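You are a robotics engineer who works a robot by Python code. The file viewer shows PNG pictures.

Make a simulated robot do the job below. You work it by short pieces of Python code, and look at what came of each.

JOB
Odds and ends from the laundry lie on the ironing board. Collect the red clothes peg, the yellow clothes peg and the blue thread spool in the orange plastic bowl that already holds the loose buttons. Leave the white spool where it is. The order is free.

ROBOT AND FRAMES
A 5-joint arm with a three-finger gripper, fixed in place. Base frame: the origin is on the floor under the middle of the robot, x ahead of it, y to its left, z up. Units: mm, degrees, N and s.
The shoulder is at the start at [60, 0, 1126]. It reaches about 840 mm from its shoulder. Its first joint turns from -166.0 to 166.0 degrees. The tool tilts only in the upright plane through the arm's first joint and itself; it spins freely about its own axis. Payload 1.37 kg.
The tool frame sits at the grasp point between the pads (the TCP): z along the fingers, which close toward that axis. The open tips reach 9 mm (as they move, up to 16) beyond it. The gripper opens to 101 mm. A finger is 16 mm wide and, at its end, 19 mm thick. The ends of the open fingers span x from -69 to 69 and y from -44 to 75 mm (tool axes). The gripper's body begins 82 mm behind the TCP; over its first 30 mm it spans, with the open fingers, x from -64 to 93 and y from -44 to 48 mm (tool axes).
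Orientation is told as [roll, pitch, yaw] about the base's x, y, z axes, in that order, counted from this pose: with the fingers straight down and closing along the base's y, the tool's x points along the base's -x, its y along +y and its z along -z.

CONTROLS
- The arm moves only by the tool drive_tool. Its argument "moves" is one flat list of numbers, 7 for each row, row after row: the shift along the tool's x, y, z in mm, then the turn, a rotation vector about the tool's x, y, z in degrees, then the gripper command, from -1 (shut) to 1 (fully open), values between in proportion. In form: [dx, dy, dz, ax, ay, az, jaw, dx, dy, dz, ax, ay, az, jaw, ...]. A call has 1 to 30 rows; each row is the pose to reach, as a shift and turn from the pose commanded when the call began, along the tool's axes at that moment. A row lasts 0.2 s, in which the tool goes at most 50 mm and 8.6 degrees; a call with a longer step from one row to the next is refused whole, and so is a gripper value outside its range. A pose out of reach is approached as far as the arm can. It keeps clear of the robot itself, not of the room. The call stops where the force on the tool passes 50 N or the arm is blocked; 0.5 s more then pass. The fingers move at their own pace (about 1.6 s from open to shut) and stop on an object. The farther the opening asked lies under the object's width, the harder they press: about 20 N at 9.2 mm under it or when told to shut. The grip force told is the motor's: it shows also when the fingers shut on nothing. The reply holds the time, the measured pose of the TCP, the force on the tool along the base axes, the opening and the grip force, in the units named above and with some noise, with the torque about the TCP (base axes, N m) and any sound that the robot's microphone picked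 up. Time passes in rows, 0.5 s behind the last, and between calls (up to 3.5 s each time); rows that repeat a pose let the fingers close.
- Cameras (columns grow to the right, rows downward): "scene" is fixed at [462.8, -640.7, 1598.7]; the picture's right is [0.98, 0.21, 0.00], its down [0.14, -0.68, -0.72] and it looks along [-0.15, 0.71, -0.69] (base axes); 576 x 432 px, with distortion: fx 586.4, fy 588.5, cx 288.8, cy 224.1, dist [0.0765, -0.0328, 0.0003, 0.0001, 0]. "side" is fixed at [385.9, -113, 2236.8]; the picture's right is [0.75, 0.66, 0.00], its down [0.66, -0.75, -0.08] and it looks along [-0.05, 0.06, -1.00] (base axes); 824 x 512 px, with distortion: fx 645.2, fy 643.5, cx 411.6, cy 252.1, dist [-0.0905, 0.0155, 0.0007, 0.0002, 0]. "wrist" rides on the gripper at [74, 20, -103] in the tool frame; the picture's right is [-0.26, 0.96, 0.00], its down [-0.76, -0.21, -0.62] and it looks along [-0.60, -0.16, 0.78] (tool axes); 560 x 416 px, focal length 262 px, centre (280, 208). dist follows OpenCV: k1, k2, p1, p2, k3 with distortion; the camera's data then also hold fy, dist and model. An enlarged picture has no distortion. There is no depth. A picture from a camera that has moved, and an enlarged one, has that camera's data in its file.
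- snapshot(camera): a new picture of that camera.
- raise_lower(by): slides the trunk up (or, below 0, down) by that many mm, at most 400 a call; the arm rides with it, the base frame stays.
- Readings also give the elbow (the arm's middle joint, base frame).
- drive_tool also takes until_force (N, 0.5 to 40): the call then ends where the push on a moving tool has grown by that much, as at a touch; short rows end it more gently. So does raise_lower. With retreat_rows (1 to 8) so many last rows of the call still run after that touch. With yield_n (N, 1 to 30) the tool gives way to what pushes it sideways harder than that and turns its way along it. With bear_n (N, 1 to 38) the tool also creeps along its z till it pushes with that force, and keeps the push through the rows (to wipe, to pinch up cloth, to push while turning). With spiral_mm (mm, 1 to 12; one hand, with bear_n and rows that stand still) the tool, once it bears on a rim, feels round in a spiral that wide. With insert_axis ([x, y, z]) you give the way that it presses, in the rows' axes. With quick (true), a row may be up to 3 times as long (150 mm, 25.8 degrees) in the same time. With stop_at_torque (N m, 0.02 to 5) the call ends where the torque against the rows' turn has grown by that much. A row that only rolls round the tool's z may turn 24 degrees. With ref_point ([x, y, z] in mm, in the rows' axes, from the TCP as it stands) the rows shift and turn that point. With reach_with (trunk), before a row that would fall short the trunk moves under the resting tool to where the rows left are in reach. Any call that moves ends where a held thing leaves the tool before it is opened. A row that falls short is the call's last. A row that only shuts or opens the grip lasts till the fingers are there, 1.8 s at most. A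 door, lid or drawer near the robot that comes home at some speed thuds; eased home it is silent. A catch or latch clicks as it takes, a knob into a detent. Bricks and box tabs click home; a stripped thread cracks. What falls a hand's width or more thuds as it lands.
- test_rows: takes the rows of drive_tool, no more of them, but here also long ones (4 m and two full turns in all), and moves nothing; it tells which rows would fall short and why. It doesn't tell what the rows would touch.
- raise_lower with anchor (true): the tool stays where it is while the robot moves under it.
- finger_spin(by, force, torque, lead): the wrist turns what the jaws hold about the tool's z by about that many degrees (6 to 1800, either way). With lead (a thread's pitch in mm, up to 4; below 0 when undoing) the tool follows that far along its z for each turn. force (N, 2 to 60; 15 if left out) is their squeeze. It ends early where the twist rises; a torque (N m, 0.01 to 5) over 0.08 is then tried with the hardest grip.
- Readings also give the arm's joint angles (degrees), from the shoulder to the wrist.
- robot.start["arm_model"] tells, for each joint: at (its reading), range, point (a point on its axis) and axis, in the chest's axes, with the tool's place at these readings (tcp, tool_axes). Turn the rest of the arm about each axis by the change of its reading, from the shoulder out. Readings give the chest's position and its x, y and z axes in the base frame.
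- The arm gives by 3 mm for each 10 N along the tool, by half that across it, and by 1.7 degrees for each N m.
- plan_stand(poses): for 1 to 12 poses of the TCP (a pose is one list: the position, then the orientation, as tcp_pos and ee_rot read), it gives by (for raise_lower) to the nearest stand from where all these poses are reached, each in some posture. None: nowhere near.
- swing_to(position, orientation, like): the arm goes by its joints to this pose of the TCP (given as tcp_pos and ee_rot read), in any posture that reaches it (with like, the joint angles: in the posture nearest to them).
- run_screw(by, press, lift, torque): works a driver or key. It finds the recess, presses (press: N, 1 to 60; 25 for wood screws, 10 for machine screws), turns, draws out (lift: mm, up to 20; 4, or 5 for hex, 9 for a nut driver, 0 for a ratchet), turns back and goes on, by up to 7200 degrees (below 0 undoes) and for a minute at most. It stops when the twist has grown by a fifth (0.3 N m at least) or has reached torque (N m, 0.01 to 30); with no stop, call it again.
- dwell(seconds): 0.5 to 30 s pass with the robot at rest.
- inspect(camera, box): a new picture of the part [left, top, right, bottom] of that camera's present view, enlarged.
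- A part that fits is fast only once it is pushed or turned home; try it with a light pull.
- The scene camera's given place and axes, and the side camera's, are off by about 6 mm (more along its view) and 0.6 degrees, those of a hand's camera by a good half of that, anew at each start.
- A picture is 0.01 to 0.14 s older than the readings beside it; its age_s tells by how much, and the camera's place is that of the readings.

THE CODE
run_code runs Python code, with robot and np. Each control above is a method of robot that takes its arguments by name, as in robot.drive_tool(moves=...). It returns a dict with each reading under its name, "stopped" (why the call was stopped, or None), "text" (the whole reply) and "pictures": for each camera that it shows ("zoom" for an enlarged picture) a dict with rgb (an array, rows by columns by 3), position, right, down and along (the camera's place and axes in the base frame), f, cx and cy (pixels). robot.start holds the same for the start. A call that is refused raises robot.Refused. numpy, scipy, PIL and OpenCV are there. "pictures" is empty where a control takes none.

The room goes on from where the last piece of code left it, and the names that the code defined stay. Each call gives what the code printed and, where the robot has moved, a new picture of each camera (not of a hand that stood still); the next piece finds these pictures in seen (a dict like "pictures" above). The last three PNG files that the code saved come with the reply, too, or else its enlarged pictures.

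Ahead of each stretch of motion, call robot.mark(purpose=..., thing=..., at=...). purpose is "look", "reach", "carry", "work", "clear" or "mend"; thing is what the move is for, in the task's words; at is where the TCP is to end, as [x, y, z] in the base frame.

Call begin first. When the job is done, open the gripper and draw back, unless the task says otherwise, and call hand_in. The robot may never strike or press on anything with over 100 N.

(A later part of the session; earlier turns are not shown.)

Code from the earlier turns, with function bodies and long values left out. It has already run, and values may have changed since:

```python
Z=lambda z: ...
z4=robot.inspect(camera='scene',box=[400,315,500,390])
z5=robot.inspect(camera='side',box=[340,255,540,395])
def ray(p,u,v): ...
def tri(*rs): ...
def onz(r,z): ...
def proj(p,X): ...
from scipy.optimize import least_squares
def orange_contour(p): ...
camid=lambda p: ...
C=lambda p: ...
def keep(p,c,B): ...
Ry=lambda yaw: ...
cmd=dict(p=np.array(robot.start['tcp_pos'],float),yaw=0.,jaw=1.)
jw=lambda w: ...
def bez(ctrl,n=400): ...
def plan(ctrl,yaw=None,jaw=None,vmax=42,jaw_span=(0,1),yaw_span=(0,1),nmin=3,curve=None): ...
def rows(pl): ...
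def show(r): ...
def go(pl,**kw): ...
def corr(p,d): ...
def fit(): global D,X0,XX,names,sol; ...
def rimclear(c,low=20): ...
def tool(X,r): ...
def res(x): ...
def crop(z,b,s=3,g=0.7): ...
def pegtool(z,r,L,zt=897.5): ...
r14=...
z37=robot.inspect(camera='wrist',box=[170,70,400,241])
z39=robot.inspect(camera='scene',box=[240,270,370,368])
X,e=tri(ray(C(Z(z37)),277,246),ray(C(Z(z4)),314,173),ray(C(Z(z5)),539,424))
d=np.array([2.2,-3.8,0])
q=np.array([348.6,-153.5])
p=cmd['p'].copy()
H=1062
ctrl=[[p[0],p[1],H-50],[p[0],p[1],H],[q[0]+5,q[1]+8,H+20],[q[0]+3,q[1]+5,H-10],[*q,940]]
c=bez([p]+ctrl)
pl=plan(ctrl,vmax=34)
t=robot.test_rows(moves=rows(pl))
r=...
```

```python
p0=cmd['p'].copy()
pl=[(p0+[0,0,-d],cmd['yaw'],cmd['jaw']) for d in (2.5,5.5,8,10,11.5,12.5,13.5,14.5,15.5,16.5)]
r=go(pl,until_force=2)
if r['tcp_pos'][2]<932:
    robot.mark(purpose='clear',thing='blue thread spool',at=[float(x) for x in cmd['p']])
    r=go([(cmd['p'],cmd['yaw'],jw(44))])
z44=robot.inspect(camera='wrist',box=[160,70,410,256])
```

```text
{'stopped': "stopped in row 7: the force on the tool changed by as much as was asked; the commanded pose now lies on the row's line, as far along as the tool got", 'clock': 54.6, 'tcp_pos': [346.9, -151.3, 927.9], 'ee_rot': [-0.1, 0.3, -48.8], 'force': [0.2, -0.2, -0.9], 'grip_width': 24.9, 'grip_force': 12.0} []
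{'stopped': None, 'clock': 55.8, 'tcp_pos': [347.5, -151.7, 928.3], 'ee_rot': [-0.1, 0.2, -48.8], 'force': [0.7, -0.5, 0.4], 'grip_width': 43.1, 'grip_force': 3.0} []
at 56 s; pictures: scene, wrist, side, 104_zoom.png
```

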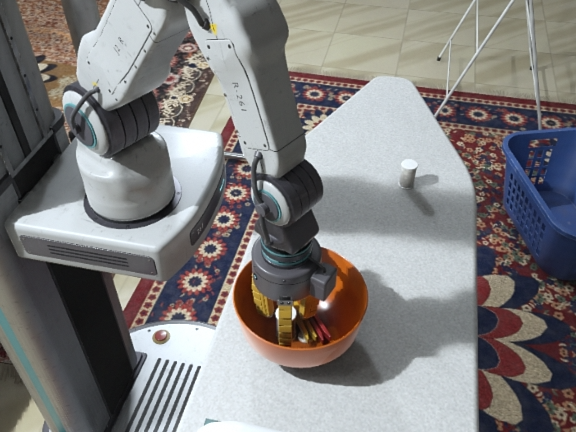

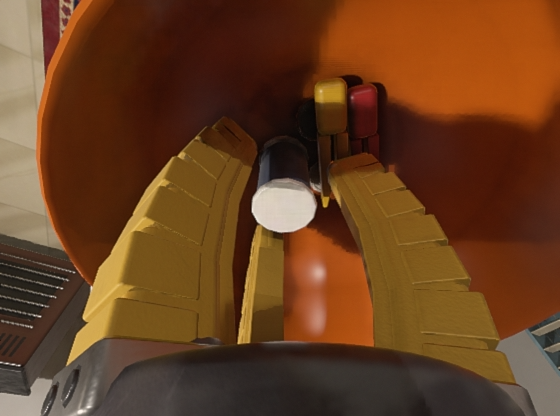

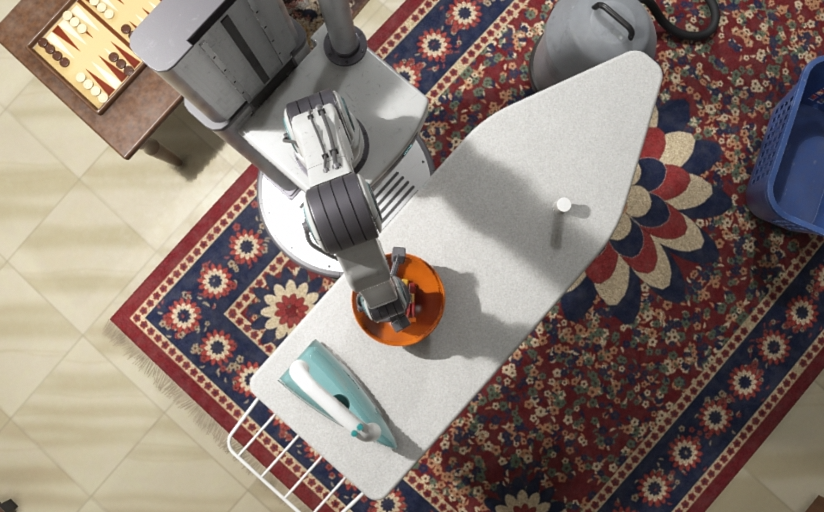

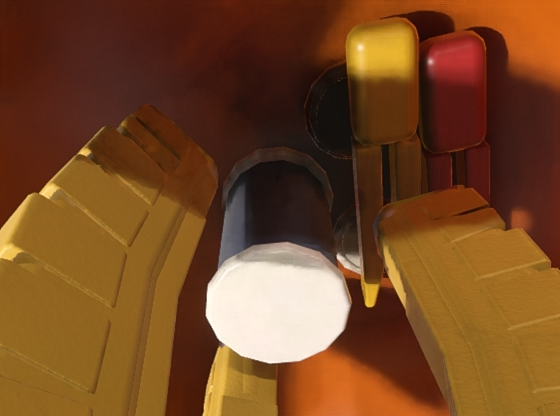

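```python
p=cmd['p'].copy();end=[360,-80,1170]
ctrl=[[p[0],p[1],1020],[p[0],p[1],1100],end]
pl=plan(ctrl,jaw=1.,vmax=36,jaw_span=(.3,.7))
robot.mark(purpose='clear',thing='orange plastic bowl',at=end)
r=go(pl);print(r['text'])
z45=robot.inspect(camera='scene',box=[220,235,390,375])
z46=robot.inspect(camera='side',box=[440,180,600,280])
```

```text
{'stopped': None, 'clock': 58.4, 'tcp_pos': [359.7, -79.4, 1171.8], 'ee_rot': [0.0, -0.2, -48.9], 'force': [0.0, 0.9, 0.8], 'grip_width': 98.2, 'grip_force': 0.1} []
clock: 58.4
tcp_pos: [359.7, -79.4, 1171.8]
ee_rot: [0.0, -0.2, -48.9]
force: [0.0, 0.9, 0.8]
ft_torque: [-0.01, 0.03, 0.02]
grip_width: 98.2
grip_force: 0.1
joint angles: [14.9, 3.0, 0.0, 107.7, 0.0, 69.3, 34.0]
elbow: [111.2, -12.4, 1459.6]
joints allow a turn about the tool's z of: [130.0, -200.0]
trunk travel left (down, up): [-525.0, 65.0]
chest position: [-0.5, 1.4, 1130.6]
chest axes: [[1.0, 0.0, 0.0004], [0.0, 1.0, -0.0005], [-0.0004, 0.0005, 1.0]]
at 58 s; pictures: scene, wrist, side, 107_zoom.png, 108_zoom.png
```

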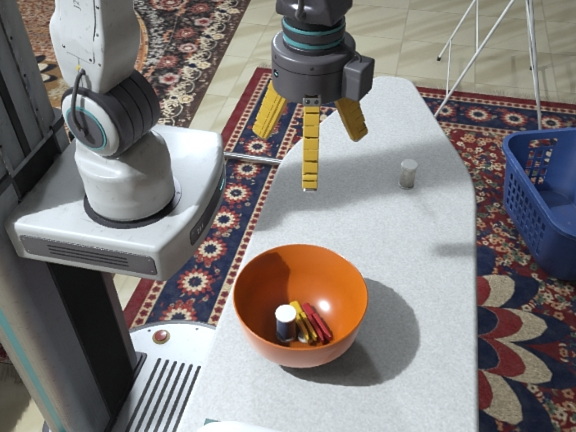

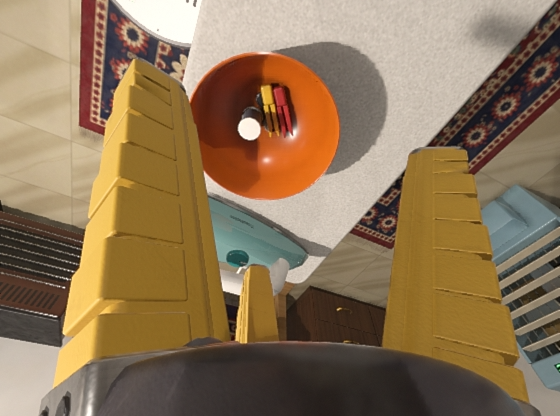

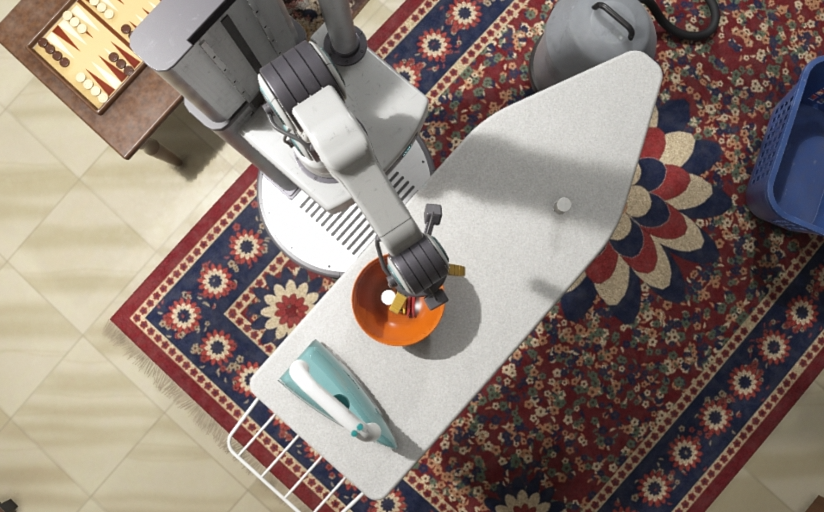

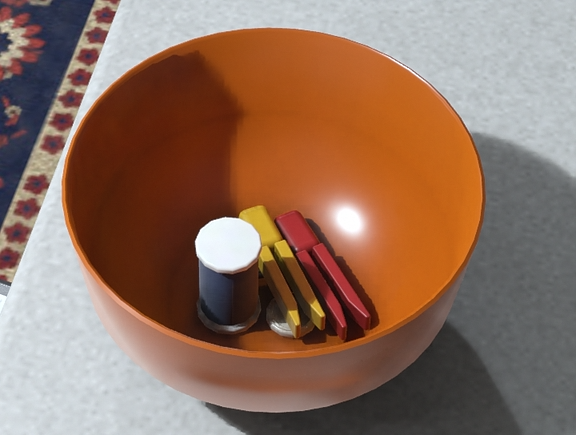

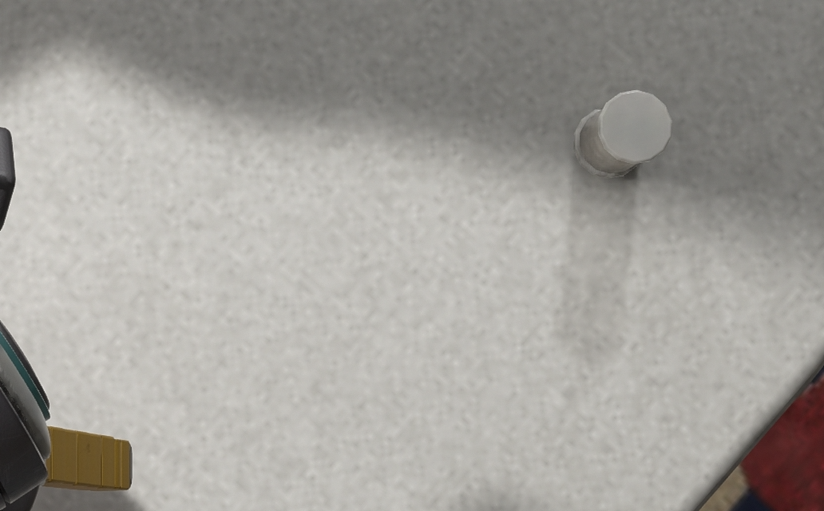

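Request:
hand_in()

```text
Handed in.
```

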